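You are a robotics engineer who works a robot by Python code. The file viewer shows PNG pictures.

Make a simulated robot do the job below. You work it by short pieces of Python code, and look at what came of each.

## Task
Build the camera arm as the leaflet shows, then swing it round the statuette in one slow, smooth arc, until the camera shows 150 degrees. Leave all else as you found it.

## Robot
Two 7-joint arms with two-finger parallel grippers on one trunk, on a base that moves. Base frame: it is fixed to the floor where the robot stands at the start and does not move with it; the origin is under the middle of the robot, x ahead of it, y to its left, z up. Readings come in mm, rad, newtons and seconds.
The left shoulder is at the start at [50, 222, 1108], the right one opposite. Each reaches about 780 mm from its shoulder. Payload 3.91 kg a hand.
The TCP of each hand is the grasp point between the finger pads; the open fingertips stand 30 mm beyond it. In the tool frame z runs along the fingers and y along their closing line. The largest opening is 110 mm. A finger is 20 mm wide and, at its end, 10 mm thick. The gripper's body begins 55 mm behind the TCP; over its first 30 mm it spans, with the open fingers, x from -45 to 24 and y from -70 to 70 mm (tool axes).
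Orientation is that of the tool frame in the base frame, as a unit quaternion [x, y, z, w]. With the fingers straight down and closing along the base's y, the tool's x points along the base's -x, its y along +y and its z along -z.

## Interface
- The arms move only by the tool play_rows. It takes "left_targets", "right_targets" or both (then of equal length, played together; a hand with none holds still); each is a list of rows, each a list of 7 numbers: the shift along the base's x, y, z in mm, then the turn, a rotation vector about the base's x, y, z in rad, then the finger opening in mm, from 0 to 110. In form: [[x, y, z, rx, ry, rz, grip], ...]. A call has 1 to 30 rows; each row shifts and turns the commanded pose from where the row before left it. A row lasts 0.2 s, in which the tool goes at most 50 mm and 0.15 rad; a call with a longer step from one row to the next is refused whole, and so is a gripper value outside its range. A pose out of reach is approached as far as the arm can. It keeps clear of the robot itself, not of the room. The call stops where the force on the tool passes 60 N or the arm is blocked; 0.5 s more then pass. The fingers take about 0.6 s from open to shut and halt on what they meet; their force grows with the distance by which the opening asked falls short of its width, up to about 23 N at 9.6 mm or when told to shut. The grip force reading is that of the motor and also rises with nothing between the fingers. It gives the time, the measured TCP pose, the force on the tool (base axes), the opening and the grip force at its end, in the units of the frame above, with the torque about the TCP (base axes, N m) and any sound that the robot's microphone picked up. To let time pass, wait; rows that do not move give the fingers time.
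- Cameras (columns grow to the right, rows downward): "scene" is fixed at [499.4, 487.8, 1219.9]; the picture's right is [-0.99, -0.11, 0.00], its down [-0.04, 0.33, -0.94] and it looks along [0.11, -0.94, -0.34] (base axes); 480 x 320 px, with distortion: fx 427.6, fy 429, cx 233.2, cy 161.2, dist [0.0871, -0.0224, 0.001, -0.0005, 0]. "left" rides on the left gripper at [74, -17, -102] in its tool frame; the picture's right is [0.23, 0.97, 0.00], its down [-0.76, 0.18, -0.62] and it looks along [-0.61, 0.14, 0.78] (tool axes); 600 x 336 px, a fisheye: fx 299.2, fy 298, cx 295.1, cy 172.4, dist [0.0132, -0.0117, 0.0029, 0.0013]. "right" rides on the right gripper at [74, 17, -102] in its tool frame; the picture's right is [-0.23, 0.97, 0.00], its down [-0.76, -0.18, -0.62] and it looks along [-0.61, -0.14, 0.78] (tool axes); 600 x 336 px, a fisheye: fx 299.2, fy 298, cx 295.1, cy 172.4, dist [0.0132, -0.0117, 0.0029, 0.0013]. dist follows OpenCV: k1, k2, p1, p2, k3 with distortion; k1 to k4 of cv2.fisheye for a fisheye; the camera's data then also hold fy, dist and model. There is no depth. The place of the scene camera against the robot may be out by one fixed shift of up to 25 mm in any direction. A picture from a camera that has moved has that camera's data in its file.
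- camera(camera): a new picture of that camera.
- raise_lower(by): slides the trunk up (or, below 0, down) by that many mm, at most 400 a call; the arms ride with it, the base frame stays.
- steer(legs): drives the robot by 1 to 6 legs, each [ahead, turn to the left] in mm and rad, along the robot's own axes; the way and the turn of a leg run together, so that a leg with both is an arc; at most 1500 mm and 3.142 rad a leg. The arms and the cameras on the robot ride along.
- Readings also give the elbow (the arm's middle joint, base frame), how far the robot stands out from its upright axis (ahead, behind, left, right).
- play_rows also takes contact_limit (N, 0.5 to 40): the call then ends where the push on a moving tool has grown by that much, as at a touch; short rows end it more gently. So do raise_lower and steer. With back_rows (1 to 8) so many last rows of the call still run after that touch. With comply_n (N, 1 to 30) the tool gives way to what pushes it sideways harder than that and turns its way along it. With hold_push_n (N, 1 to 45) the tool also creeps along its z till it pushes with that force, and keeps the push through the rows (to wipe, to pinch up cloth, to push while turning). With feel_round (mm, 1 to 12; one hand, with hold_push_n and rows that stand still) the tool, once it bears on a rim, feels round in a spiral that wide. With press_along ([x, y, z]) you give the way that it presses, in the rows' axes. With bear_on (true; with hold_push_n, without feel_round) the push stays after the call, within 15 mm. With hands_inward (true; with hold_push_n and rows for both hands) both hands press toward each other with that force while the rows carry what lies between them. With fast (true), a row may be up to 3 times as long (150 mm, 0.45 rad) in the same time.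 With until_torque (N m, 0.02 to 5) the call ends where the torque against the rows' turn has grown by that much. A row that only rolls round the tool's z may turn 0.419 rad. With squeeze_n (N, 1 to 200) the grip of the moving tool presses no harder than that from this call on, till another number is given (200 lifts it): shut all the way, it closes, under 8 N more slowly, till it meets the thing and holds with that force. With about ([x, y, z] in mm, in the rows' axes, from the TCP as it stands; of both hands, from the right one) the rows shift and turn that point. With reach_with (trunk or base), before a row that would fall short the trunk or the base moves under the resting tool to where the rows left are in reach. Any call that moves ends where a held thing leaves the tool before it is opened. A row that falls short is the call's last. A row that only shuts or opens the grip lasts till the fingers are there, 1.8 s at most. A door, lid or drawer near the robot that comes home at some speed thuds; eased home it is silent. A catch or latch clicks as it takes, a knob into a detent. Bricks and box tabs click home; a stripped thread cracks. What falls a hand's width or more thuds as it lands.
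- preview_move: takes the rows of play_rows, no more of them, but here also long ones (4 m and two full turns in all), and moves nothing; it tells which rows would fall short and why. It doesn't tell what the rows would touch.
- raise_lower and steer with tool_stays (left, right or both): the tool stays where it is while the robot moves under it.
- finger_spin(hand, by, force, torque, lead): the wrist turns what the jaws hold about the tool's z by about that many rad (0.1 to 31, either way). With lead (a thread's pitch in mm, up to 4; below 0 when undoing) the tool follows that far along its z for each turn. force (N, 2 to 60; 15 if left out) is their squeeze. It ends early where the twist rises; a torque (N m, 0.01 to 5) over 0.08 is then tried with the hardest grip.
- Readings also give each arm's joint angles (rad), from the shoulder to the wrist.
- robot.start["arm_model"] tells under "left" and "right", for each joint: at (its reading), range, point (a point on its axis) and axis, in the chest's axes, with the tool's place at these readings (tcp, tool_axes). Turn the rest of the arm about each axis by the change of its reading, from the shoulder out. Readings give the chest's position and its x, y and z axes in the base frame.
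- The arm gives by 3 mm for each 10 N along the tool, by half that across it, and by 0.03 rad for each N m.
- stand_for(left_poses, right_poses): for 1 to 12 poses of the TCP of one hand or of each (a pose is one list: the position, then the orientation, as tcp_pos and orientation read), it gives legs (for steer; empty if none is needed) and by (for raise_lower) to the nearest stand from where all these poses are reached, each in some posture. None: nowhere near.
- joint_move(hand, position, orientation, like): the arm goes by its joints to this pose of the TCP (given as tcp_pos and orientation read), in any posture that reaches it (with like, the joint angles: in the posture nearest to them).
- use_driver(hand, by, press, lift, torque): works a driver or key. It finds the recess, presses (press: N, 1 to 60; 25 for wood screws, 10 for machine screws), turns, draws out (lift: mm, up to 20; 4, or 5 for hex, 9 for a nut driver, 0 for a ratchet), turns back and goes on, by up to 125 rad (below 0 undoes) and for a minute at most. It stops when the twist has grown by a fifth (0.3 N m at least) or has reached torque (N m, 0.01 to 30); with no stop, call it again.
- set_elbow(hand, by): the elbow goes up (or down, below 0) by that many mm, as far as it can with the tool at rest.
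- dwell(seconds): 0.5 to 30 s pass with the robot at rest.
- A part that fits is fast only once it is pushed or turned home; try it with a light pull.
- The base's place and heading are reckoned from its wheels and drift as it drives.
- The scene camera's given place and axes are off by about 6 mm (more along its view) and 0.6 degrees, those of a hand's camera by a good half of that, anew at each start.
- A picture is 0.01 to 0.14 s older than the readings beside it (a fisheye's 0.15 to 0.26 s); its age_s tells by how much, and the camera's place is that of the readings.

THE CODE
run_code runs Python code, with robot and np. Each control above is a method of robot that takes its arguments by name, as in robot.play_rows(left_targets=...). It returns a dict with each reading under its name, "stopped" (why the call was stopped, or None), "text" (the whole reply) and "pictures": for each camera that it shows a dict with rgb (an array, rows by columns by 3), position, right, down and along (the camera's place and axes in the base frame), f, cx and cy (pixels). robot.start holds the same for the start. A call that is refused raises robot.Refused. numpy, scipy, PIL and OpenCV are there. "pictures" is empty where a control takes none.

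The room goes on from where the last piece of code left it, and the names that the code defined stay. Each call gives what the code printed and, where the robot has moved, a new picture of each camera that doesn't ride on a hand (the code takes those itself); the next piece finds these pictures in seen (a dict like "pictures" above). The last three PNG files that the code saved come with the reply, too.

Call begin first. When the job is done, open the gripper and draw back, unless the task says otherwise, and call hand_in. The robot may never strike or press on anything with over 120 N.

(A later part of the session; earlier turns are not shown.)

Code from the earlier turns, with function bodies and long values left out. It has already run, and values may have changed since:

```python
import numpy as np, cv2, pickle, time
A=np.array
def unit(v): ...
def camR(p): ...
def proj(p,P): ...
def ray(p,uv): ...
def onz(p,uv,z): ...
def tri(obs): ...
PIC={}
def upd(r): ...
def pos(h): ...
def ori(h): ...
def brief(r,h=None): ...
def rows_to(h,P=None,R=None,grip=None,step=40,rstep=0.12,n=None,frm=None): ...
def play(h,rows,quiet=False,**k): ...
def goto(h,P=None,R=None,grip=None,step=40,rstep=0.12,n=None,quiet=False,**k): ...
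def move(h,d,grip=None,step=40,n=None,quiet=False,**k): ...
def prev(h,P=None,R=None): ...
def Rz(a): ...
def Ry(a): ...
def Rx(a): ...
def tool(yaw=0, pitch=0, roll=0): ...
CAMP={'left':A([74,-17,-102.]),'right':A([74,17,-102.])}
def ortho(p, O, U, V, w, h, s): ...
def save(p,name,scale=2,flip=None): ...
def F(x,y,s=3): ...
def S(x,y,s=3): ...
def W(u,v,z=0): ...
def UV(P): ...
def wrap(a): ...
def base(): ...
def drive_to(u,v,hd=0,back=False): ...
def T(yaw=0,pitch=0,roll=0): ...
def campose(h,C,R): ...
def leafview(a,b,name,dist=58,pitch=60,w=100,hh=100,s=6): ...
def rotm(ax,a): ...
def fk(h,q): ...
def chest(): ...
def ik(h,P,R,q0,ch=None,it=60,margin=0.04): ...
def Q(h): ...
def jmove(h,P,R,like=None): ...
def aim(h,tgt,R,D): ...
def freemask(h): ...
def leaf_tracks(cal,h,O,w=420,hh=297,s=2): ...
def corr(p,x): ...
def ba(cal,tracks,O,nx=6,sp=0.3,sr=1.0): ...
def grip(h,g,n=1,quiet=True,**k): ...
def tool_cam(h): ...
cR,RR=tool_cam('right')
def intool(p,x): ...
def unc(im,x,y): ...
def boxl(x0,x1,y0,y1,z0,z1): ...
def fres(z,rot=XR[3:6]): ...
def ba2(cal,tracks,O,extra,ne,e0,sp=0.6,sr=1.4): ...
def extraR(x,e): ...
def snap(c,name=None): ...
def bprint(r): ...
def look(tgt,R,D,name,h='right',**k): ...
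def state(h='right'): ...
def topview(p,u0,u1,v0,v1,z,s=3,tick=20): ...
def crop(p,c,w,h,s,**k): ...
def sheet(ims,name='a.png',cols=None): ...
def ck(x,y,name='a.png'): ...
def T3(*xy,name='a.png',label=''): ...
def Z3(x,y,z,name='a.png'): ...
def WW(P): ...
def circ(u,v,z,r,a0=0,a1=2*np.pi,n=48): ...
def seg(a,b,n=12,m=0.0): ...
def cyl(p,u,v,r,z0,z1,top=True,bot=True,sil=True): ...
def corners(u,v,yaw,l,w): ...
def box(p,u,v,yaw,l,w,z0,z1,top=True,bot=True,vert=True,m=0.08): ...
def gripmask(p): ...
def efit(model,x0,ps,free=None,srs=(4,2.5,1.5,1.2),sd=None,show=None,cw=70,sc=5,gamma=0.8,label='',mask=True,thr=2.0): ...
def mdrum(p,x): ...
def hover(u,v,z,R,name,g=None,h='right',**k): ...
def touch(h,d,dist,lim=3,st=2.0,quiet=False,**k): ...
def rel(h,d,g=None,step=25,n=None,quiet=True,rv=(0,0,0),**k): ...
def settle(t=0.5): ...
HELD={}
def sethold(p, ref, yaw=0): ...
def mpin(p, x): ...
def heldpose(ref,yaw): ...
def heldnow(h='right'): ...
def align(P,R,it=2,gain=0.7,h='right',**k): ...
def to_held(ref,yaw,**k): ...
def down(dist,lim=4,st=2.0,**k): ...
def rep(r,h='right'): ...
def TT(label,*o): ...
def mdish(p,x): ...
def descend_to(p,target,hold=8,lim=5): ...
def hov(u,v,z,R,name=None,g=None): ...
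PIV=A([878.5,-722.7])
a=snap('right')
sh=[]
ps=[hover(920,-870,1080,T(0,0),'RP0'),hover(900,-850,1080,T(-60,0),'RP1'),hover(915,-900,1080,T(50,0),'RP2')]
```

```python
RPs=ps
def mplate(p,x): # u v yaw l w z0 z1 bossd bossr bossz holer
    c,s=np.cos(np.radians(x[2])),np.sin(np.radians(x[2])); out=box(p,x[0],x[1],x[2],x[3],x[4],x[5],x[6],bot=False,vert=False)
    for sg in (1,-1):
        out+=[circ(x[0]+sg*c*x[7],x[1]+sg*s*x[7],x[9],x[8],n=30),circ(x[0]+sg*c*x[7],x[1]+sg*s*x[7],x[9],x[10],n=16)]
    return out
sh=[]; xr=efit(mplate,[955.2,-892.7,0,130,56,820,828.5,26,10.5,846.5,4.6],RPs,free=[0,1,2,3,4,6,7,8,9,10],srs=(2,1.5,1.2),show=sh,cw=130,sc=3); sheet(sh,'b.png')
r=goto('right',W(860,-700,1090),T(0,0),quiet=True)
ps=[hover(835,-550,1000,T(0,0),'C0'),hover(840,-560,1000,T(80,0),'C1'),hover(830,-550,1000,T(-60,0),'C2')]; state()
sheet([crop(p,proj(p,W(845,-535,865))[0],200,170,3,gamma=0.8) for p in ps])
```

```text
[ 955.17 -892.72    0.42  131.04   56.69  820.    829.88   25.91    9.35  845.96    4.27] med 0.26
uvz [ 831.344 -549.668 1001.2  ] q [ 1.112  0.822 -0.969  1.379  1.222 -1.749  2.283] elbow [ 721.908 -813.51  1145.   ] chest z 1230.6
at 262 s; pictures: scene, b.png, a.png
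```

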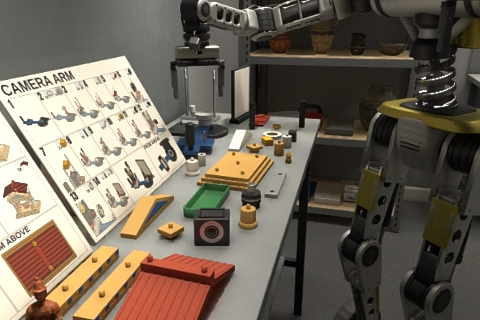

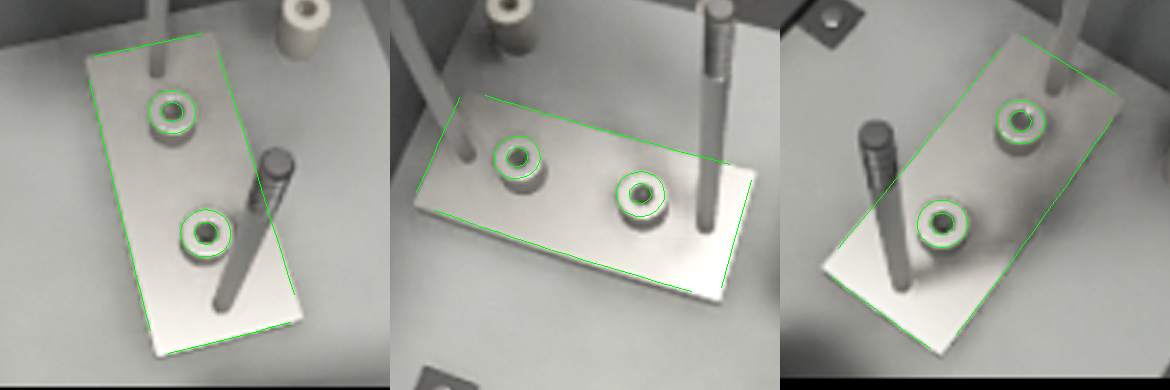

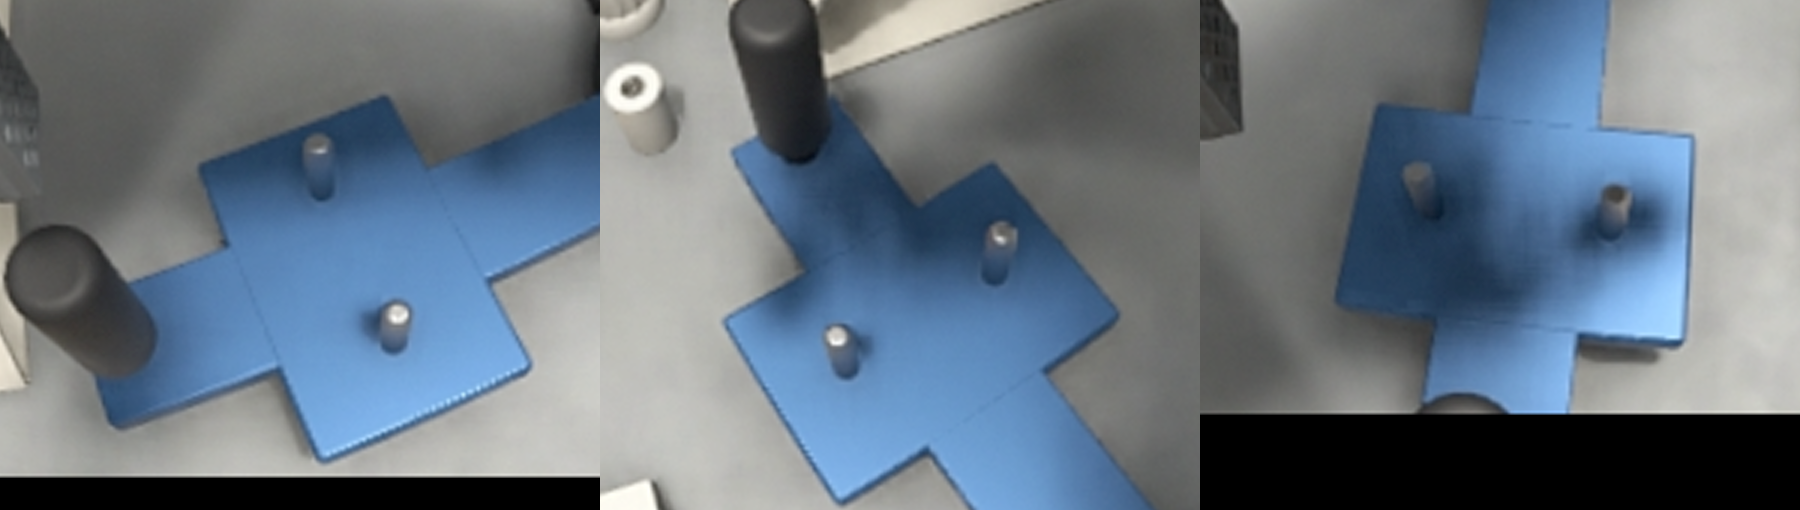

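```python
pa=T3((317,146),(1001,233),(1417,173),label='pinA top'); pb=T3((398,313),(837,335),(1617,195),label='pinB top')
T3((321,187),(995,272),(1430,208),label='pinA foot'); T3((394,340),(846,365),(1613,227),label='pinB foot')
T3((53,262),(768,15),label='handle top')
def marm(p,x): # u v yaw l w z pind pinr pintop
    c,s=np.cos(np.radians(x[2])),np.sin(np.radians(x[2])); C=corners(x[0],x[1],x[2],x[3],x[4]); z=[x[5]]
    out=[]
    for sg in (1,-1): out+=cyl(p,x[0]+sg*c*x[6],x[1]+sg*s*x[6],x[7],x[5],x[8]-3,top=False)
    C=A(C)
    for i in (0,2):
        a,b=C[i],C[i+1]; out+=[seg(list(a+(b-a)*.05)+z,list(a+(b-a)*.25)+z,8),seg(list(a+(b-a)*.75)+z,list(a+(b-a)*.95)+z,8)]
    for i in (1,3): out.append(seg(list(C[i])+z,list(C[(i+1)%4])+z,16,0.08))
    return out
m=(pa+pb)/2
sh=[]; xa=efit(marm,[m[0],m[1],10.7,90,64,847,26,4,875],ps,free=[0,1,2,3,4,5,6,7],srs=(3,2,1.2),show=sh,cw=150,sc=3); sheet(sh)
for p in ps: efit(marm,xa,[p],free=[0,1,2],srs=(2,1.5,1.2))
print(np.hypot(*(xa[:2]-PIV)),np.degrees(np.arctan2(-(xa[0]-PIV[0]),xa[1]-PIV[1])))
```

```text
pinA top [ 870.033 -545.954  877.918] err 0.6
pinB top [ 819.221 -555.803  877.946] err 0.6
pinA foot [ 870.618 -545.929  848.527] err 0.4
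pinB foot [ 819.165 -555.856  849.548] err 0.8
handle top [ 831.473 -483.087  919.381] err 0.9
 [ 845.23 -550.95   11.02   96.48   63.43  848.78   25.83    4.03  875.  ] med 0.19
 [ 844.18 -551.13   11.15   96.48   63.43  848.78   25.83    4.03  875.  ] med 0.14
 [ 845.27 -550.81   10.92   96.48   63.43  848.78   25.83    4.03  875.  ] med 0.12
 [ 845.34 -550.85   11.04   96.48   63.43  848.78   25.83    4.03  875.  ] med 0.16
174.9466641074475 10.96441840249067
at 262 s; pictures: a.png
```

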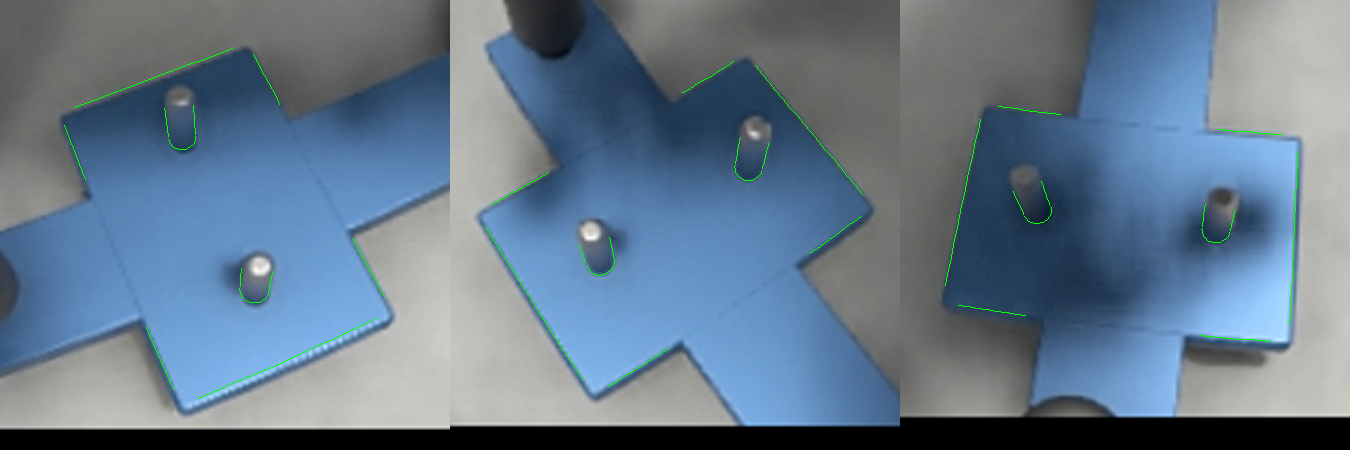

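```python
CAR=A([845.0,-550.9]); CY=11.0
r=goto('right',W(860,-700,1090),T(45,0),grip=34,quiet=True)
r=goto('right',W(903,-893,1090),T(90,0),quiet=True)
a=hov(903.3,-892.9,1040,T(90,0)); state()
def mrodplate(p,x): # centre u v yaw zbottom
    c,s=np.cos(np.radians(x[2])),np.sin(np.radians(x[2])); z=x[3]
    out=mplate(p,[x[0],x[1],x[2],131,56.7,z,z+9.9,26,9.35,z+26,4.27])
    return out
def mrod(p,x): return cyl(p,x[0],x[1],x[2],x[3]-40,x[3],bot=False)
sh=[]; x1=efit(mrod,[903.3,-892.9,4,996],[a],free=[0,1,2],srs=(4,2.5,1.5),show=sh,cw=60,sc=7)
x2=efit(mrodplate,[955.2,-892.7,0.4,820],[a],free=[0,1,2],srs=(2,1.5,1.2),show=sh,cw=140,sc=3); sheet(sh)
```

```text
uvz [ 902.906 -892.369 1039.9  ] q [ 0.923  1.672 -1.005  1.388  1.642 -1.504 -1.035] elbow [  644.665 -1022.14   1246.9  ] chest z 1230.4
 [ 903.29 -893.77    3.85  996.  ] med 0.11
 [ 955.41 -893.18    0.23  820.  ] med 0.17
at 270 s; pictures: scene, a.png
```

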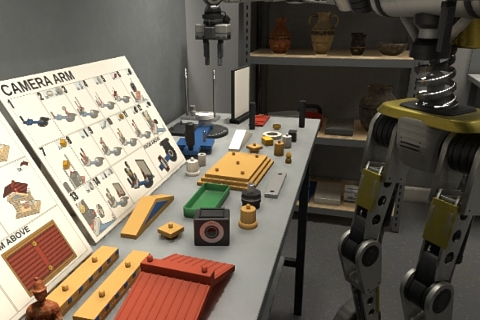

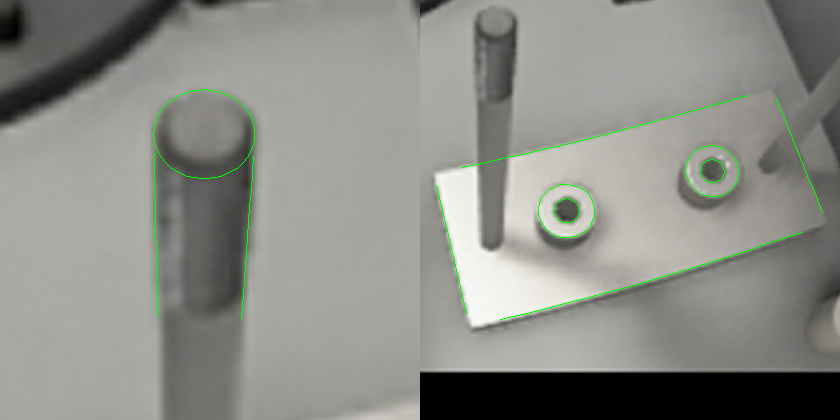

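```python
r=descend_to(a,(903.35,-893.5,965))
r=grip('right',0,4,quiet=False); settle()
b=snap('right'); sh=[]
x2=efit(mrodplate,x2,[b],free=[0,1,2],srs=(3,2,1.2),show=sh,cw=200,sc=3); sethold(b,(x2[0],x2[1],820),x2[2])
r=rel('right',[0,0,25],step=5); rep(settle())
c=snap('right'); hn=heldnow()
x3=efit(mrodplate,[hn[0][0],hn[0][1],hn[1],hn[0][2]],[c],free=[0,1,2],srs=(3,2,1.2),show=sh,cw=200,sc=3); sheet(sh)
```

```text
corr [  0.278  -0.563 -75.465]
at [ 904.369 -893.483  964.5  ] tz [ 0.001 -0.002 -1.   ] F [0.1, -0.1, -0.7]
right pos [  776.3 -1006.6   964.5] z [ 0.001 -0.002 -1.   ] y [-0.99   0.138 -0.002] F [-0.8, -0.2, 0.6] T [0.04, 0.0, 0.01] gap 7.5 gf 23.2
  > right joints allow a turn about the tool's z of: [4.014, -1.92]
 [ 954.74 -892.2     0.34  820.  ] med 0.33
held at [ -1.802 -52.008 145.46 ] tilt [ 0.003 -0.001 -1.   ]
held [ 953.906 -892.67   842.854] 0.2 [0.006 0.001] tcp z 988.6 F [ 0.1 -0.2 -3.6] T [-0.01  0.19  0.  ] gap 7.5 
 [ 954.09 -891.88    0.36  842.85] med 0.31
at 278 s; pictures: scene, a.png
```

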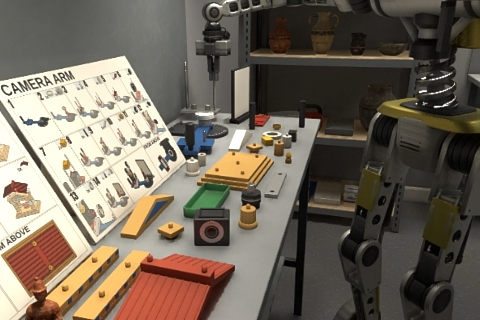

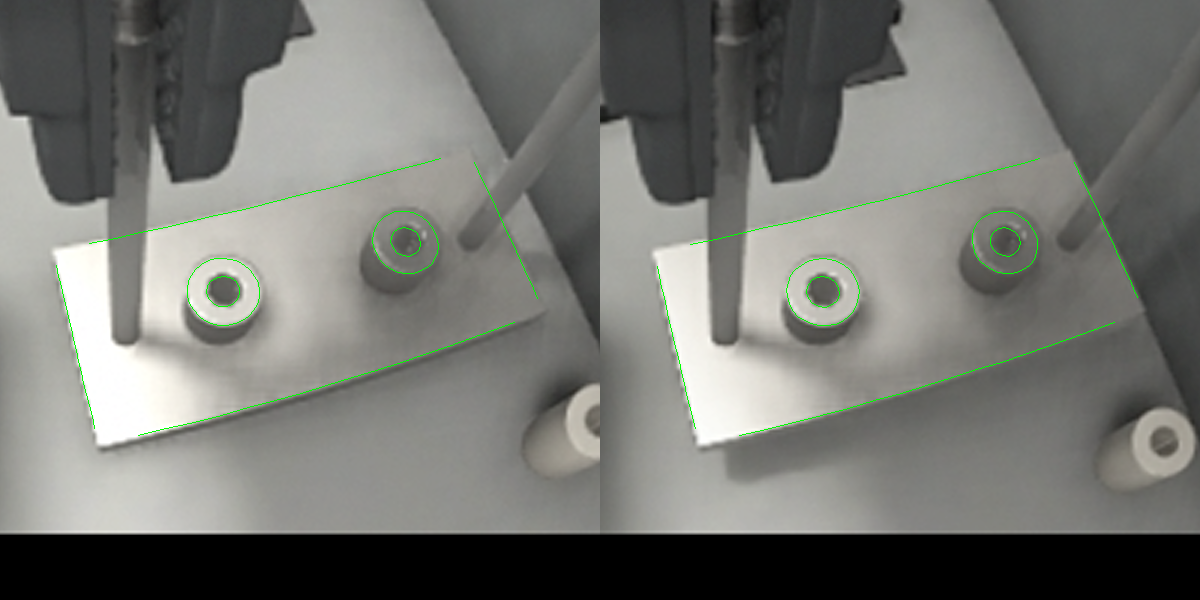

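```python
sethold(c,(x3[0],x3[1],x3[3]),x3[2]); HELD['R']=b['R'].inv()*Rz(x2[2]-7.7)
rel('right',[0,0,90],step=15)
P,R=heldpose((900,-760,935),5); goto('right',P,R,step=25,quiet=True)
P,R=heldpose((CAR[0]-6,CAR[1]+32,935),CY); goto('right',P,R,step=25,quiet=True); settle(); state()
def both(a,zarm=848.5,cw=200,sc=3,name='a.png'):
    R=a['R']; ref=UV(a['tcp']+R.apply(HELD['t'])); M=(Rz(7.7)*R*HELD['R']).as_matrix(); yw=np.degrees(np.arctan2(M[1,0],M[0,0]))
    return ref,yw
a=snap('right'); ref,yw=both(a); sh=[]
x3=efit(mrodplate,[ref[0],ref[1],yw,ref[2]],[a],free=[0,1,2],srs=(3,2,1.2),show=sh,cw=200,sc=3); print(ref,yw)
xa1=efit(marm,xa,[a],free=[0,1,2],srs=(2,1.5,1.2),show=sh,cw=150,sc=4); sheet(sh)
```

```text
held at [ -1.896 -52.139 145.894] tilt [ 0.002  0.005 -1.   ]
uvz [ 787.49  -530.571 1080.6  ] q [ 1.351  0.826 -1.114  1.515  1.403 -1.857 -0.319] elbow [ 728.41  -798.907 1196.7  ] chest z 1232.3
 [ 837.99 -520.32   10.67  934.85] med 0.38
[ 837.999 -520.947  934.853] 10.760092418032983
 [ 845.92 -551.88   10.45   96.48   63.43  848.78   25.83    4.03  875.  ] med 0.1
at 284 s; pictures: scene, a.png
```

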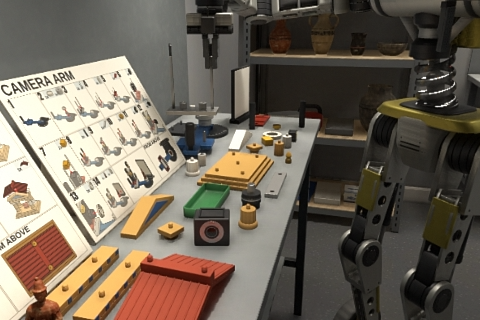

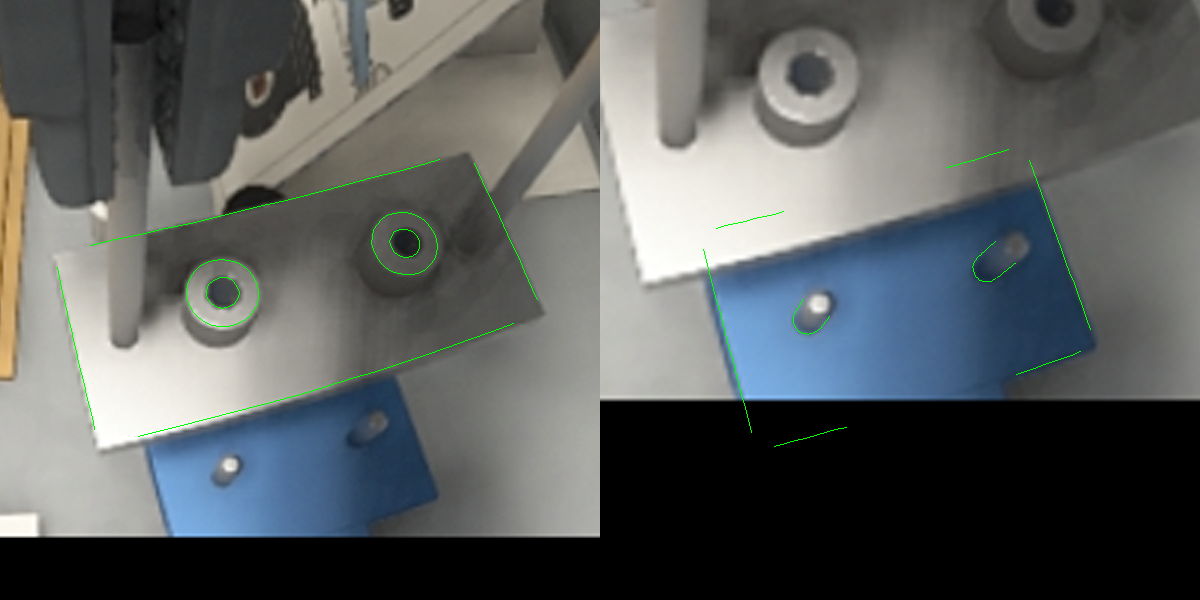

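```python
HELD['t']=HELD['t']+A([-0.3,0,0])
CAR=A([845.3,-551.2]); CY=10.9
to_held((*CAR,930),CY,step=15); to_held((*CAR,884),CY,step=12,it=3)
r=down(14,3,1.0)
a=snap('right'); sheet([crop(a,proj(a,W(*CAR,880))[0],200,130,4,gamma=0.8)])
```

```text
held [ 844.474 -549.846  929.884] 10.831320469138113 [ 0.    -0.004]
held [ 846.191 -551.296  884.344] 10.993390349549184 [-0.002 -0.   ]
held [ 846.659 -549.029  870.544] 11.2 [-0.002 -0.007] tcp z 1016.2 F [ 0.3  0.9 -3.4] T [0.11 0.22 0.01] gap 7.5
at 293 s; pictures: scene, a.png
```

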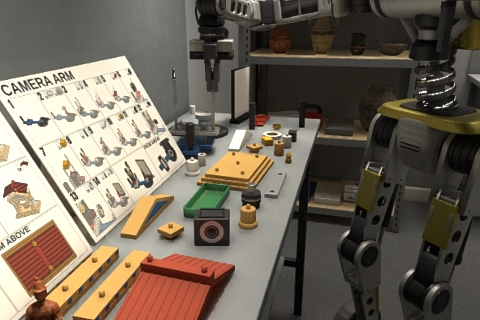

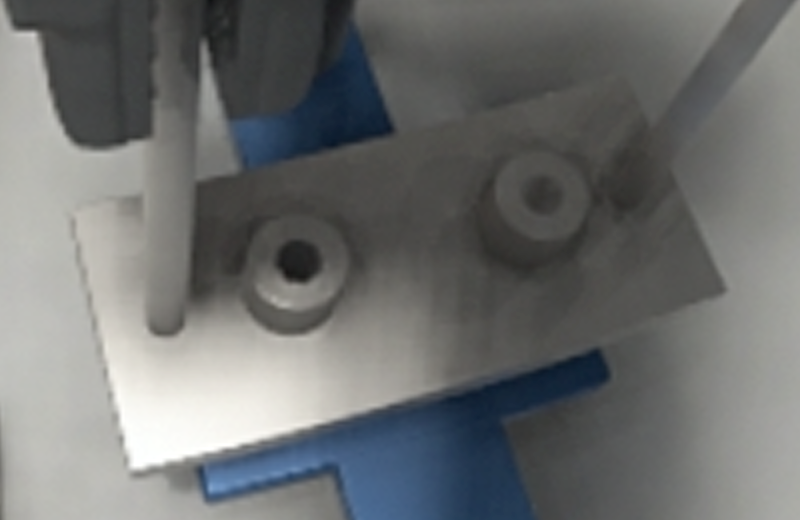

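```python
r=down(30,8,1.0)
a=snap('right'); sheet([crop(a,proj(a,W(*CAR,860))[0],200,130,4,gamma=0.8)])
```

```text
held [ 846.198 -550.035  844.075] 11.2 [-0.    -0.001] tcp z 989.9 F [ 0.1  0.3 -2.5] T [-0.    0.11  0.01] gap 7.5 STOP
  > stopped in row 30 (right hand): the force on the tool changed by as much as was asked
at 300 s; pictures: scene, a.png
```

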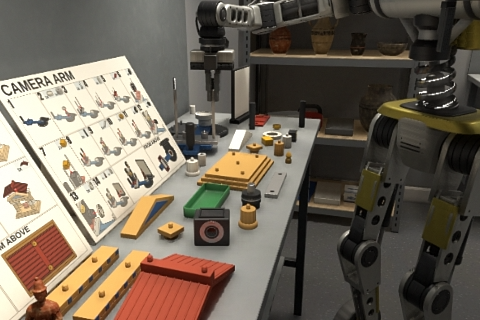

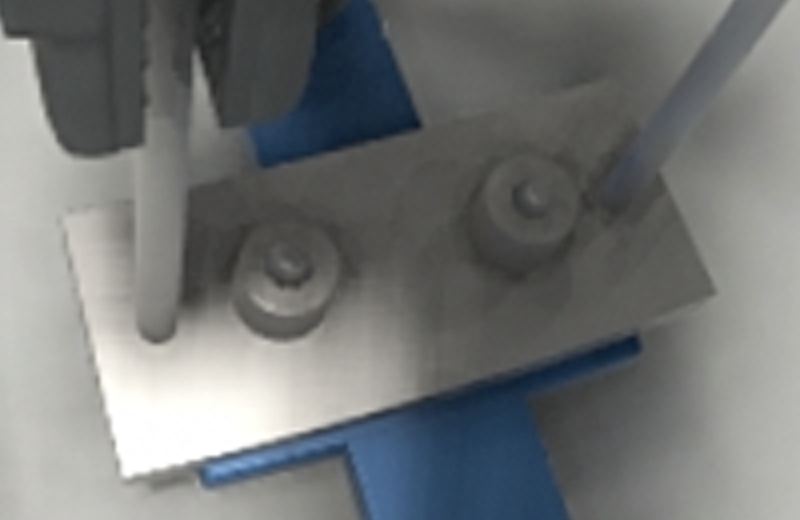

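```python
grip('right',34,3); rel('right',[0,0,100],step=20)
ps=[hover(845,-551,1085,T(101,0),'E0',g=110),hover(840,-551,1085,T(11,0),'E1'),hover(835,-551,1085,T(-50,0),'E2')]
def rodpos(x,sg): return x[0]+sg*52*np.cos(np.radians(x[2])),x[1]+sg*52*np.sin(np.radians(x[2]))
def mrods(p,x): # u v yaw ztop r
    out=[]
    for sg in (1,-1): out+=cyl(p,*rodpos(x,sg),x[4],x[3]-130,x[3],bot=False)
    return out
def mtops(p,x):
    out=[]
    for sg in (1,-1): out+=cyl(p,*rodpos(x,sg),x[4],x[3]-30,x[3],bot=False)
    return out
sh=[]; xt=efit(mtops,[*CAR,11,1022,3.9],ps,free=[0,1,2,3],srs=(5,3,2,1.2),show=sh,cw=260,sc=2)
xq=efit(mrodplate,[*CAR,11,846],ps,srs=(3,2,1.2)); sheet(sh)
goto('right',W(740,-500,1085),T(0,20),quiet=True)
qs=[hover(770,-438,950,T(0,15),'F0'),hover(735,-420,930,T(-25,30),'F1')]
sheet([crop(p,proj(p,W(787,-428,835))[0],160,120,4,gamma=0.9) for p in qs],'b.png'); state()
```

```text
[ 845.76 -551.17   10.14 1022.49    3.9 ] med 0.2
 [ 844.97 -550.96   11.86  851.08] med 0.31
uvz [ 735.643 -419.517  931.4  ] q [ 1.271  0.318 -1.541  1.25   0.887 -1.724  2.183] elbow [ 674.842 -664.674 1144.4  ] chest z 1227.0
at 316 s; pictures: scene, a.png, b.png
```

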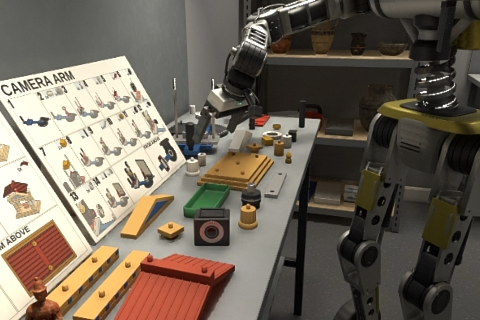

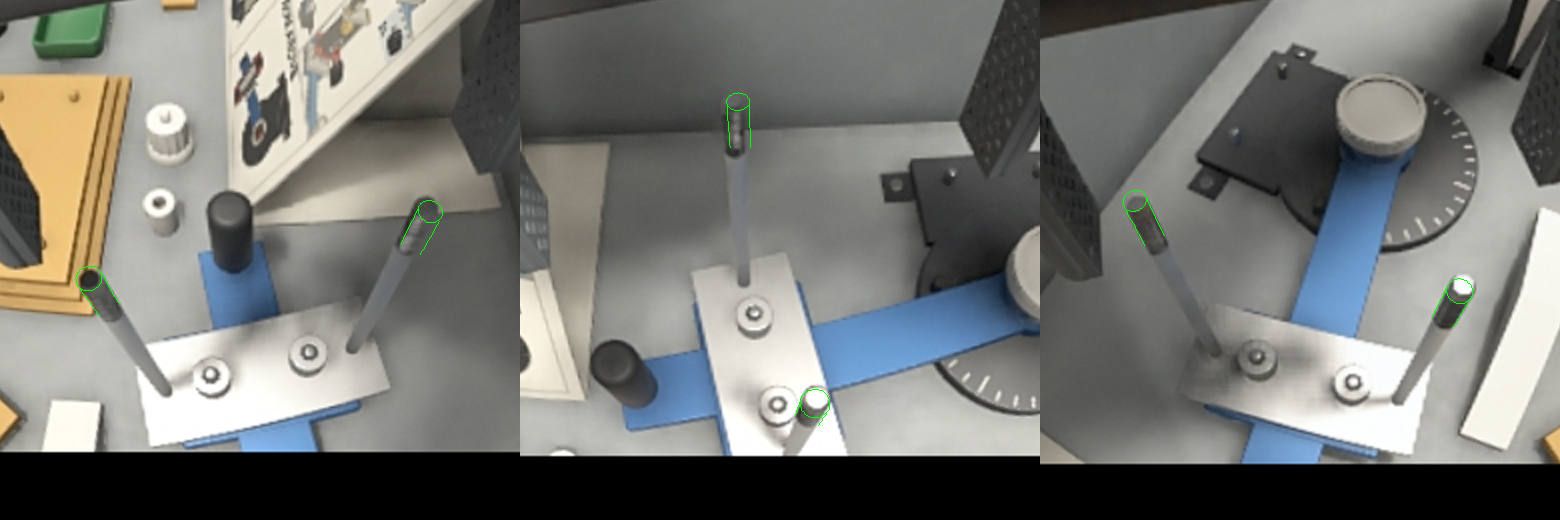

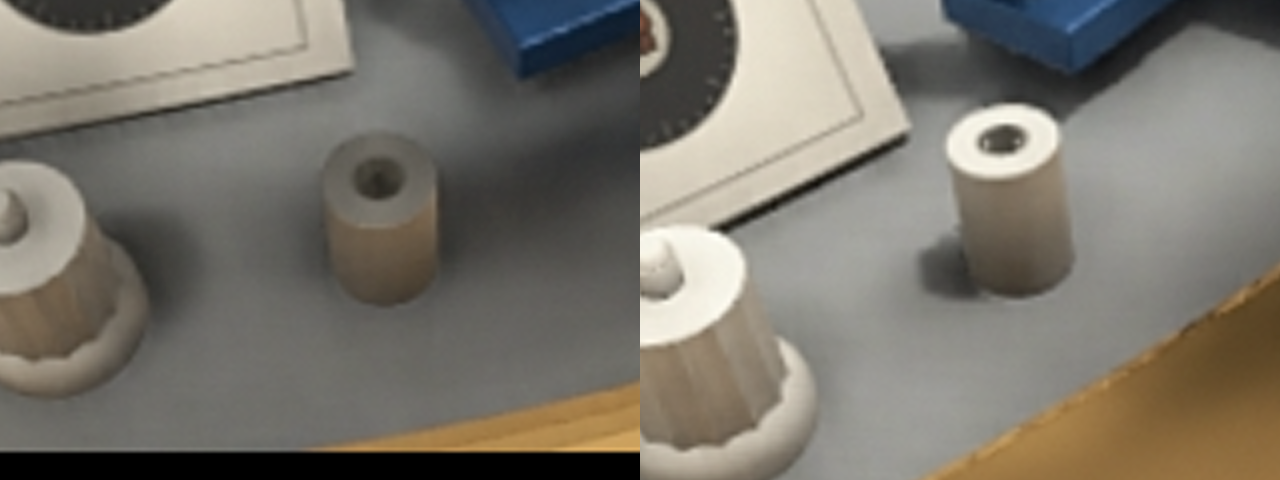

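```python
def mtube(p,x): return cyl(p,x[0],x[1],x[2],x[3],x[4])+[circ(x[0],x[1],x[4],x[5],n=20)]
t=T3((380,178),(1003,139),name='b.png',label='spacer top'); T3((5,200),(660,250),name='b.png',label='column top')
sh=[]; xs=efit(mtube,[t[0],t[1],10.5,820,849,4.5],qs,free=[0,1,2,4,5],srs=(3,2,1.2),show=sh,cw=70,sc=5); sheet(sh)
# clearance model (uvz): capsules and half-spaces
def gridbox(x0,x1,y0,y1,z0,z1,s=6):
    g=[np.linspace(a,b,max(2,int((b-a)/s)+1)) for a,b in ((x0,x1),(y0,y1),(z0,z1))]
    P=np.stack(np.meshgrid(*g),-1).reshape(-1,3); e=(np.isin(P[:,0],[x0,x1])|np.isin(P[:,1],[y0,y1])|np.isin(P[:,2],[z0,z1])); return P[e]
tt=np.linspace(0,2*np.pi,40)
HAND={'body':gridbox(-45,24,-70,70,-85,-55),'body2':gridbox(-47,40,-48,48,-125,-85),'wrist':np.vstack([np.stack([50*np.cos(tt),50*np.sin(tt),z+0*tt],1) for z in np.arange(-240,-120,8)]),
 'cam':(gridbox(-20,20,-20,20,-32,3)@RR.T+CAMP['right']),'bracket':gridbox(40,90,-5,35,-140,-118)}
def fingers(g): return np.vstack([gridbox(-10,10,s*g/2+min(0,s*t),s*g/2+max(0,s*t),z0,z1,4) for s in (1,-1) for t,z0,z1 in ((10,0,30),(15,-55,0))])
OBS={}
def dseg(P,a,b):
    a=A(a,float);b=A(b,float); t=np.clip((P-a)@(b-a)/((b-a)@(b-a)),0,1); return np.linalg.norm(P-a-t[:,None]*(b-a),axis=1)
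def ocyl(u,v,r,zt): return lambda P: np.hypot(np.maximum(np.hypot(P[:,0]-u,P[:,1]-v)-r,0),np.maximum(P[:,2]-zt,0))
def obox(u,v,yaw,l,w,zt):
    def f(P):
        c,s=np.cos(np.radians(yaw)),np.sin(np.radians(yaw)); a=(P[:,0]-u)*c+(P[:,1]-v)*s; b=-(P[:,0]-u)*s+(P[:,1]-v)*c
        return np.sqrt(np.maximum(abs(a)-l/2,0)**2+np.maximum(abs(b)-w/2,0)**2+np.maximum(P[:,2]-zt,0)**2)
    return f
def oleaf(P):
    n=np.maximum((P[:,0]-822)*-0.866+(P[:,2]-828)*0.5,0); return np.sqrt(n**2+np.maximum(-448-P[:,1],0)**2+np.maximum(P[:,2]-1095,0)**2)
OBS.update(wall=lambda P:1036-P[:,0],table=lambda P:P[:,2]-820,leaflet=oleaf,handle=ocyl(831.5,-482.5,13,919),rodN=ocyl(794.3,-561,4,1023),rodF=ocyl(896.3,-541.3,4,1023),
 dish=ocyl(879,-722,29,886),screen=obox(806,-910,-6.5,16,142,1003),tube1=ocyl(745,-809.5,9,907),tube2=ocyl(587,-881,9,907),gable=obox(739,-650,0,32,172,859),
 column=ocyl(782,-385,19,868),plate=obox(*CAR,11,131,57,856),big=obox(665,-410,0,130,180,850),cols=obox(600,-640,0,40,100,872),boss=obox(*CAR,11,72,20,877))
def clear(P,R,g=30,skip=(),elbow=None,top=4,pr=True):
    parts=dict(HAND,fingers=fingers(g)); out=[]
    parts={k:UV(R.apply(v)+A(P)) for k,v in parts.items()}
    for o,f in OBS.items():
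        if o in skip: continue
        c=[(float(f(v).min()),k) for k,v in parts.items()]
        if elbow is not None:
            w=UV(R.apply([0,0,-190])+A(P)); c.append((float(f(np.linspace(w,elbow,30)).min())-48,'forearm'))
        d,k=min(c); out.append((round(d,1),o,k))
    out.sort()
    if pr: print(out[:top])
    return out
def check(P,R,g=30,skip=(),q0=None,**k):
    q,e,pts=ik('right',P,R,Q('right') if q0 is None else q0); print('ik',round(e,1),q.round(2),'elbow',UV(pts[3]).round(),end=' '); return clear(P,R,g,skip,UV(pts[3]),**k)
for yaw in (0,10,20):
    R=T(yaw,38); P=W(xs[0],xs[1],838)-R.apply([-2,0,20]); check(P,R,34)
print('place near'); 
for yaw in (-20,0,11,30):
    R=T(yaw,38); P=W(794.3,-561,854+18)-R.apply([-2,0,20]); check(P,R,34,top=5)
print('place far'); 
for yaw in (50,60,70,80,100,120):
    R=T(yaw,38); P=W(896.3,-541.3,854+18)-R.apply([-2,0,20]); check(P,R,34,top=5)
```

```text
spacer top [ 787.177 -440.338  851.098] err 0.2
column top [ 789.285 -377.643  861.14 ] err 0.6
 [ 787.62 -440.21   10.02  820.    850.74    4.32] med 0.2
ik 0.0 [ 1.18  0.44 -1.73  1.32  0.62 -1.38  1.97] elbow [ 690. -702. 1118.] [(2.7, 'table', 'fingers'), (4.2, 'column', 'fingers'), (14.6, 'big', 'cam'), (21.9, 'handle', 'fingers')]
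ik 0.0 [ 1.19  0.51 -1.76  1.42  0.58 -1.28  1.87] elbow [ 700. -722. 1122.] [(2.7, 'table', 'fingers'), (6.4, 'column', 'fingers'), (14.6, 'big', 'cam'), (19.3, 'handle', 'fingers')]
ik 0.0 [ 1.19  0.59 -1.78  1.49  0.54 -1.17  1.76] elbow [ 707. -742. 1127.] [(2.7, 'table', 'fingers'), (7.8, 'column', 'fingers'), (14.6, 'big', 'cam'), (18.2, 'handle', 'fingers')]
place near
ik 0.0 [ 1.18  0.73 -1.68  1.67  0.69 -1.64  2.23] elbow [ 717. -783. 1136.] [(0.0, 'boss', 'fingers'), (0.7, 'plate', 'fingers'), (8.7, 'rodN', 'body'), (20.4, 'gable', 'fingers'), (36.7, 'table', 'fingers')]
ik 0.0 [ 1.2   0.86 -1.75  1.83  0.56 -1.45  2.02] elbow [ 722. -821. 1148.] [(0.7, 'plate', 'fingers'), (4.4, 'boss', 'fingers'), (8.7, 'rodN', 'body'), (27.0, 'gable', 'fingers'), (36.7, 'table', 'fingers')]
ik 0.0 [ 1.21  0.94 -1.79  1.89  0.49 -1.31  1.89] elbow [ 722. -843. 1155.] [(0.7, 'plate', 'fingers'), (7.7, 'boss', 'fingers'), (8.7, 'rodN', 'body'), (29.7, 'gable', 'fingers'), (34.8, 'cols', 'cam')]
ik 0.1 [ 1.22  1.08 -1.83  1.95  0.42 -1.04  1.63] elbow [ 718. -881. 1168.] [(0.7, 'plate', 'fingers'), (1.9, 'boss', 'fingers'), (8.7, 'rodN', 'body'), (24.0, 'gable', 'fingers'), (36.7, 'table', 'fingers')]
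place far
ik 0.0 [ 1.33  1.06 -1.88  1.5   0.92 -0.49  0.83] elbow [ 722. -874. 1182.] [(0.0, 'boss', 'fingers'), (0.0, 'rodN', 'body'), (0.7, 'plate', 'fingers'), (8.7, 'rodF', 'body'), (34.9, 'handle', 'body')]
ik 0.0 [ 1.44  1.06 -2.04  1.44  1.3  -0.33  0.39] elbow [ 725. -870. 1197.] [(0.0, 'boss', 'fingers'), (0.7, 'plate', 'fingers'), (4.5, 'rodN', 'body'), (8.7, 'rodF', 'body'), (36.7, 'table', 'fingers')]
ik 0.1 [ 1.45  1.05 -2.07  1.36  1.89 -0.32 -0.33] elbow [ 726. -868. 1198.] [(0.0, 'boss', 'fingers'), (0.7, 'plate', 'fingers'), (8.7, 'rodF', 'body'), (15.1, 'rodN', 'body'), (28.7, 'dish', 'cam')]
ik 0.0 [ 1.32  1.05 -1.86  1.25  2.15 -0.48 -0.8 ] elbow [ 723. -870. 1180.] [(0.0, 'boss', 'fingers'), (0.7, 'plate', 'fingers'), (8.7, 'rodF', 'body'), (16.4, 'dish', 'cam'), (23.0, 'rodN', 'body')]
ik 0.1 [ 1.2   0.95 -1.64  0.95  2.34 -0.85 -1.36] elbow [ 722. -844. 1156.] [(0.0, 'boss', 'fingers'), (0.7, 'plate', 'fingers'), (8.7, 'rodF', 'body'), (20.1, 'dish', 'cam'), (31.5, 'rodN', 'body')]
ik 0.2 [ 1.19  0.68 -1.57  0.41  2.37 -1.3  -1.82] elbow [ 716. -768. 1137.] [(0.0, 'boss', 'fingers'), (0.7, 'plate', 'fingers'), (8.7, 'rodF', 'body'), (11.3, 'wall', 'wrist'), (36.7, 'table', 'fingers')]
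at 316 s; pictures: a.png
```

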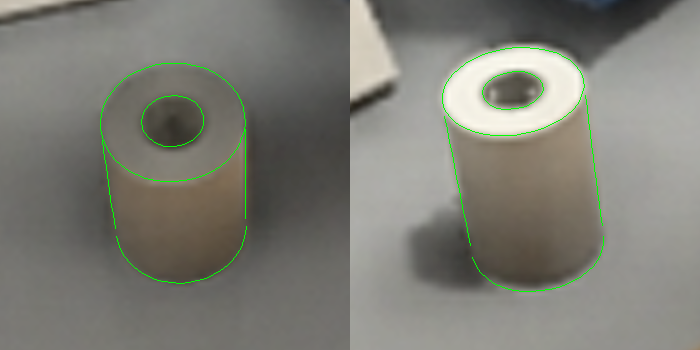

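```python
OBS['column']=ocyl(789,-378,19,868)
R=T(11,38); off=R.apply([-2,0,20])
def gp(u,v,z,R,t=(-2,0,20)): return UV(W(u,v,z)-R.apply(t))
tg=gp(xs[0],xs[1],841,R)
goto('right',W(735,-435,930),R,grip=36,quiet=True)
a=hov(tg[0]-8,tg[1]-1,tg[2]+32,R); sh=[]
xs=efit(mtube,[xs[0],xs[1],10,820,850,4.3],[a],free=[0,1],srs=(3,2,1.2),show=sh,cw=90,sc=4)
tg=gp(xs[0],xs[1],841,R); r=descend_to(a,tg)
r=grip('right',0,4,quiet=False); settle()
b=snap('right'); xs=efit(mtube,xs,[b],free=[0,1],srs=(3,2,1.2),show=sh,cw=90,sc=4,mask=False); sheet(sh); sethold(b,(xs[0],xs[1],820),11)
```

```text
[ 787.35 -439.08   10.    820.    850.      4.3 ] med 0.21
corr [  7.532   2.079 -33.027]
at [ 773.441 -440.845  854.8  ] tz [ 0.619  0.036 -0.785] F [0.1, -0.1, -0.2]
right pos [ 707.4 -540.4  855. ] z [ 0.614  0.036 -0.788] y [-0.058  0.998  0.001] F [-0.6, -0.8, -0.1] T [0.03, -0.02, 0.0] gap 18.3 gf 23.0
  > right joints allow a turn about the tool's z of: [2.269, -5.236]
 [ 786.59 -440.1    10.    820.    850.      4.3 ] med 0.26
held at [10.908 -0.563 37.352] tilt [-0.613  0.004 -0.79 ]
at 325 s; pictures: scene, a.png
```

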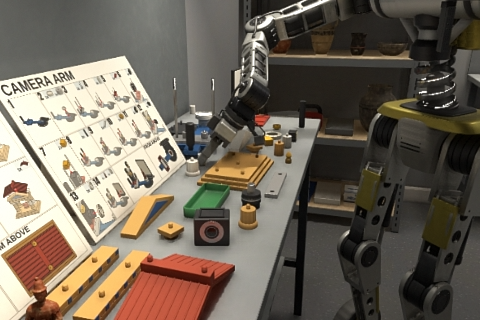

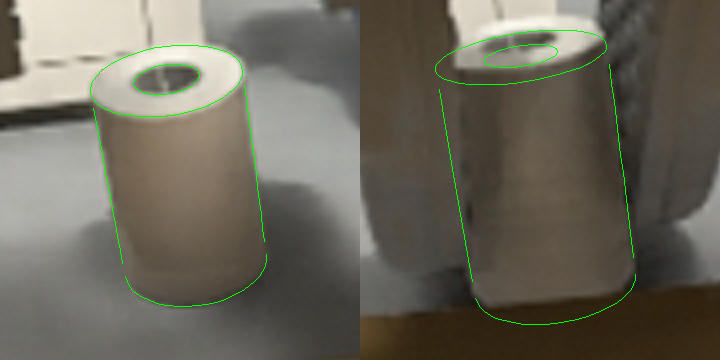

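```python
sethold(b,(787.5,-440.2,820),11)
rel('right',[0,0,40],step=10); rel('right',W(-50,-10,40),step=20); settle()
c=snap('right'); ref,yw=both(c); sh=[]
x1=efit(mtube,[ref[0],ref[1],10,ref[2],ref[2]+30,4.3],[c],free=[1,3,4],srs=(4,3,2,1.2),show=sh,cw=90,sc=5,mask=False); print(ref); sheet(sh)
```

```text
held at [10.213 -0.835 37.889] tilt [-0.613  0.004 -0.79 ]
 [ 739.06 -450.39   10.    901.49  931.82    4.3 ] med 0.23
[ 739.06  -450.709  900.315]
at 328 s; pictures: scene, a.png
```

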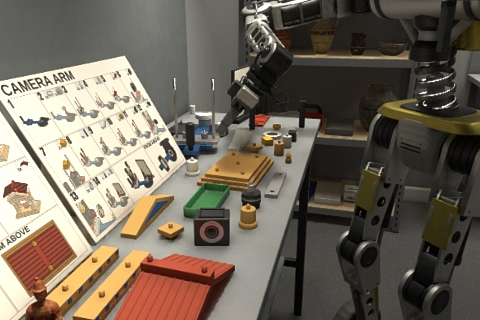

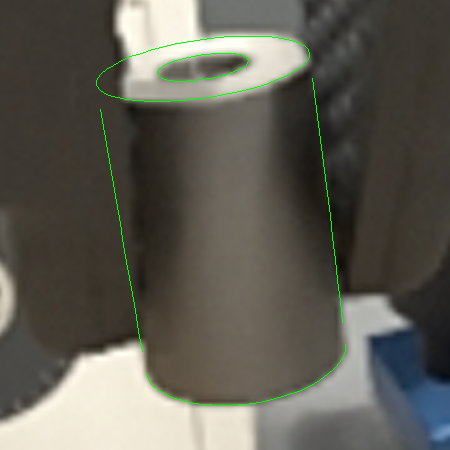

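```python
sethold(c,(x1[0],x1[1],901.6),11); HELD['R']=b['R'].inv()*Rz(11-7.7)
Es=[PIC['E%d'%i] for i in range(3)]
sheet([crop(p,proj(p,W(u,v,1020))[0],36,36,8,gamma=0.8,lines=[circ(u,v,1022,4)]) for (u,v) in ((794.3,-561),(896.3,-541.3)) for p in Es],cols=6)
```

```text
held at [ 9.378 -0.524 36.912] tilt [-0.614  0.001 -0.789]
at 328 s; pictures: a.png
```

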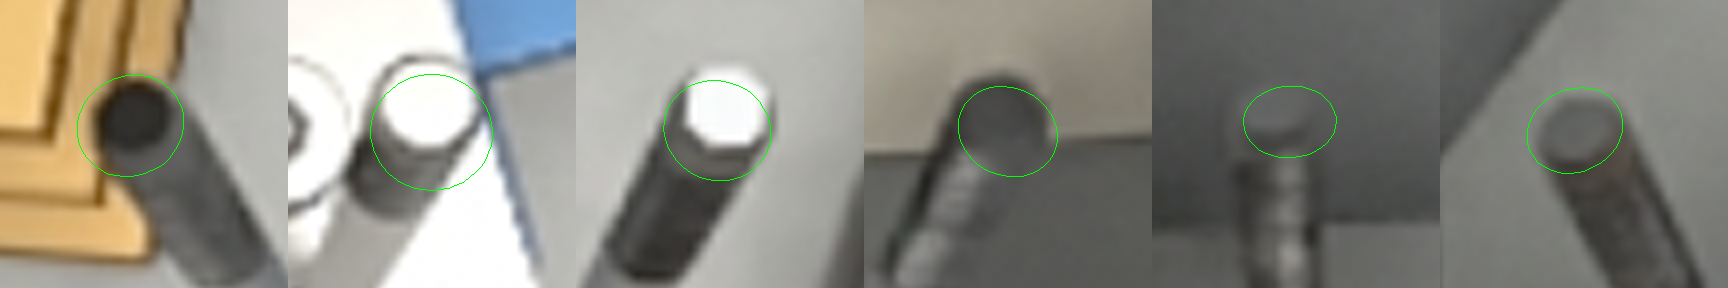

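```python
RN=T3((133,114),(429,108),(726,110),label='near'); RF=T3((1003,112),(1277,113),(1578,130),label='far'); print(np.linalg.norm(RN-RF),(RN+RF)/2)
P,R=heldpose((735,-500,1045),11); goto('right',P,R,step=25,quiet=True)
to_held((RN[0],RN[1],1040),11,step=20); to_held((RN[0],RN[1],1028),11,step=6); settle(); state()
def rodcheck(rod,zt=1023.,cw=100,sc=5):
    a=snap('right'); ref,yw=both(a); 
    im=crop(a,proj(a,W(rod[0],rod[1],zt+8))[0],cw,cw,sc,lines=cyl(a,rod[0],rod[1],3.9,zt-30,zt-0.7,bot=False)+[(l,(255,0,255)) for l in mtube(a,[ref[0],ref[1],10,ref[2],ref[2]+30,4.3])],gamma=0.7)
    return a,ref,im
a,ref,im=rodcheck(RN); sheet([im]); print(ref)
```

```text
near [ 795.038 -561.042 1025.082] err 1.1
far [ 895.278 -540.57  1024.109] err 0.7
102.31404503065875 [ 845.158 -550.806 1024.596]
held [ 795.277 -561.132 1039.889] 11.003273359369606 [-0.  0.]
held [ 795.581 -560.476 1027.828] 11.11344662671512 [-0.003  0.001]
uvz [ 780.571 -562.991 1062.8  ] q [ 1.499  1.065 -1.576  2.115  0.846 -1.592  1.669] elbow [ 730.1   -869.618 1225.5  ] chest z 1237.5
[ 795.309 -562.008 1029.439]
at 337 s; pictures: scene, a.png
```

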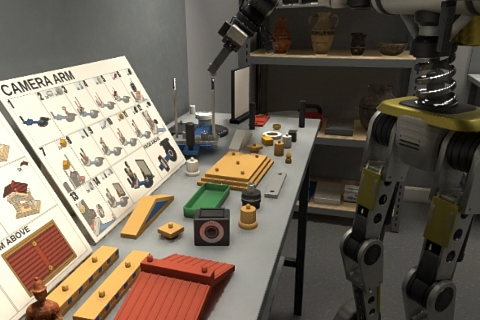

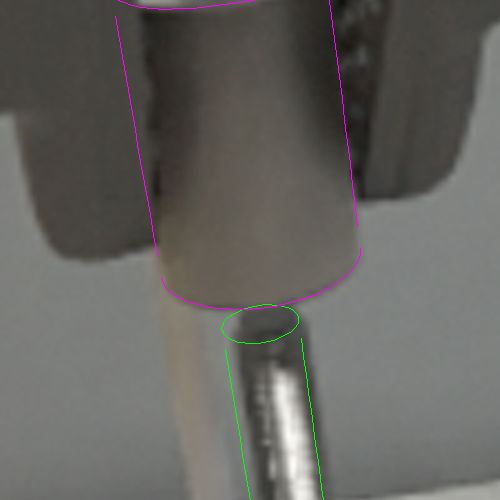

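```python
rel('right',W(-0.3,-0.3,0))
r=down(18,3,1.0)
```

```text
held [ 794.224 -562.399 1021.728] 11.2 [-0.003 -0.001] tcp z 1056.6 F [-0.5 -0.7  0. ] T [-0.02  0.01  0.  ] gap 18.3 STOP
  > stopped in row 10 (right hand): the force on the tool changed by as much as was asked
at 340 s; pictures: scene
```

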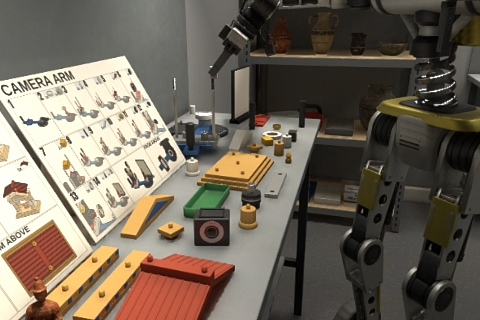

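```python
settle(); a,ref,im=rodcheck(RN,zt=1022,cw=80,sc=7); sheet([im]); print(ref)
x1=efit(mrod,[RN[0],RN[1]-1,3.9,1016],[a],free=[1],srs=(3,2,1.2))
```

```text
[ 793.944 -562.431 1022.992]
 [ 795.04 -561.74    3.9  1016.  ] med 0.26
at 340 s; pictures: scene, a.png
```

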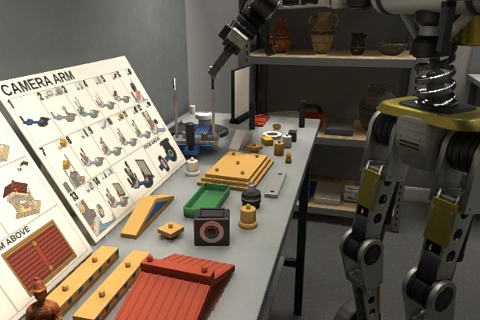

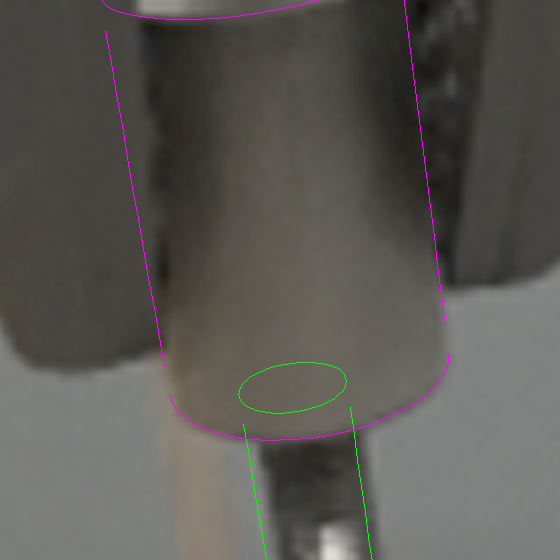

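```python
rel('right',W(0,0,4)); rel('right',W(1.0,0.8,0)); rep(settle())
a=snap('right'); ref,yw=both(a); x1=efit(mrod,[RN[0],RN[1]-1,3.9,1016],[a],free=[1],srs=(3,2,1.2)); print(ref)
r=down(14,3,1.0)
```

```text
held [ 795.397 -560.626 1026.028] 11.2 [-0.003 -0.001] tcp z 1060.9 F [-0.2 -0.7  0. ] T [0.01 0.   0.01] gap 18.3 
 [ 795.04 -560.59    3.9  1016.  ] med 0.24
[ 795.54  -560.134 1026.266]
held [ 796.46  -560.262 1020.328] 11.0 [-0.003 -0.   ] tcp z 1055.2 F [1.5 0.4 0.7] T [ 0.   -0.02  0.01] gap 18.3 STOP
  > stopped in row 8 (right hand): the force on the tool changed by as much as was asked
at 344 s; pictures: scene
```

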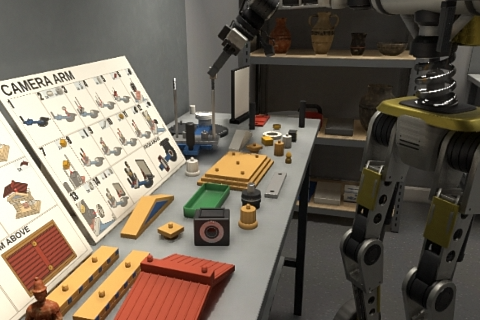

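```python
rep(settle(1.0))
rel('right',W(0.8,-0.3,0.5))
r=down(12,4,1.0); rep(settle(1.0))
```

```text
held [ 796.378 -560.442 1020.494] 10.8 [0.005 0.004] tcp z 1055.5 F [-0.4 -0.2 -0.1] T [0. 0. 0.] gap 18.3 
held [ 795.869 -560.41  1008.394] 10.8 [0.005 0.004] tcp z 1043.4 F [-0.  -0.4 -0.1] T [-0.    0.02  0.02] gap 18.1 
held [ 795.869 -560.41  1008.494] 10.8 [0.005 0.004] tcp z 1043.5 F [-0.4 -0.1  0.2] T [ 0.05 -0.03 -0.01] gap 18.1
at 349 s; pictures: scene
```

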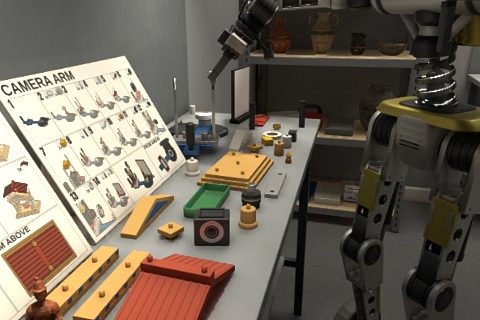

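```python
r=down(60,4,3.0)
if not r['stopped']: r=down(60,4,3.0)
if not r['stopped']: r=down(42,4,2.0)
state(); a=snap('right'); sheet([crop(a,proj(a,a['tcp'])[0]+[0,-20],220,150,3,gamma=0.7)])
```

```text
held [ 795.958 -561.402  949.061] 10.8 [0.001 0.004] tcp z 984.0 F [ 0.  -0.3 -0.4] T [ 0.03 -0.04  0.01] gap 18.1 
held [ 796.183 -562.     889.594] 11.0 [0.006 0.003] tcp z 924.6 F [0.4 0.2 0. ] T [ 0.01 -0.02  0.04] gap 18.1 
held [ 797.311 -560.235  854.36 ] 10.9 [0.001 0.002] tcp z 889.3 F [0.2 0.2 0. ] T [ 0.02  0.01 -0.01] gap 18.1 STOP
  > stopped in row 19 (right hand): the force on the tool changed by as much as was asked
uvz [ 782.342 -562.65   889.3  ] q [ 1.143  0.942 -1.723  1.876  0.473 -1.312  1.869] elbow [ 717.355 -845.508 1154.3  ] chest z 1237.3
at 363 s; pictures: scene, a.png
```

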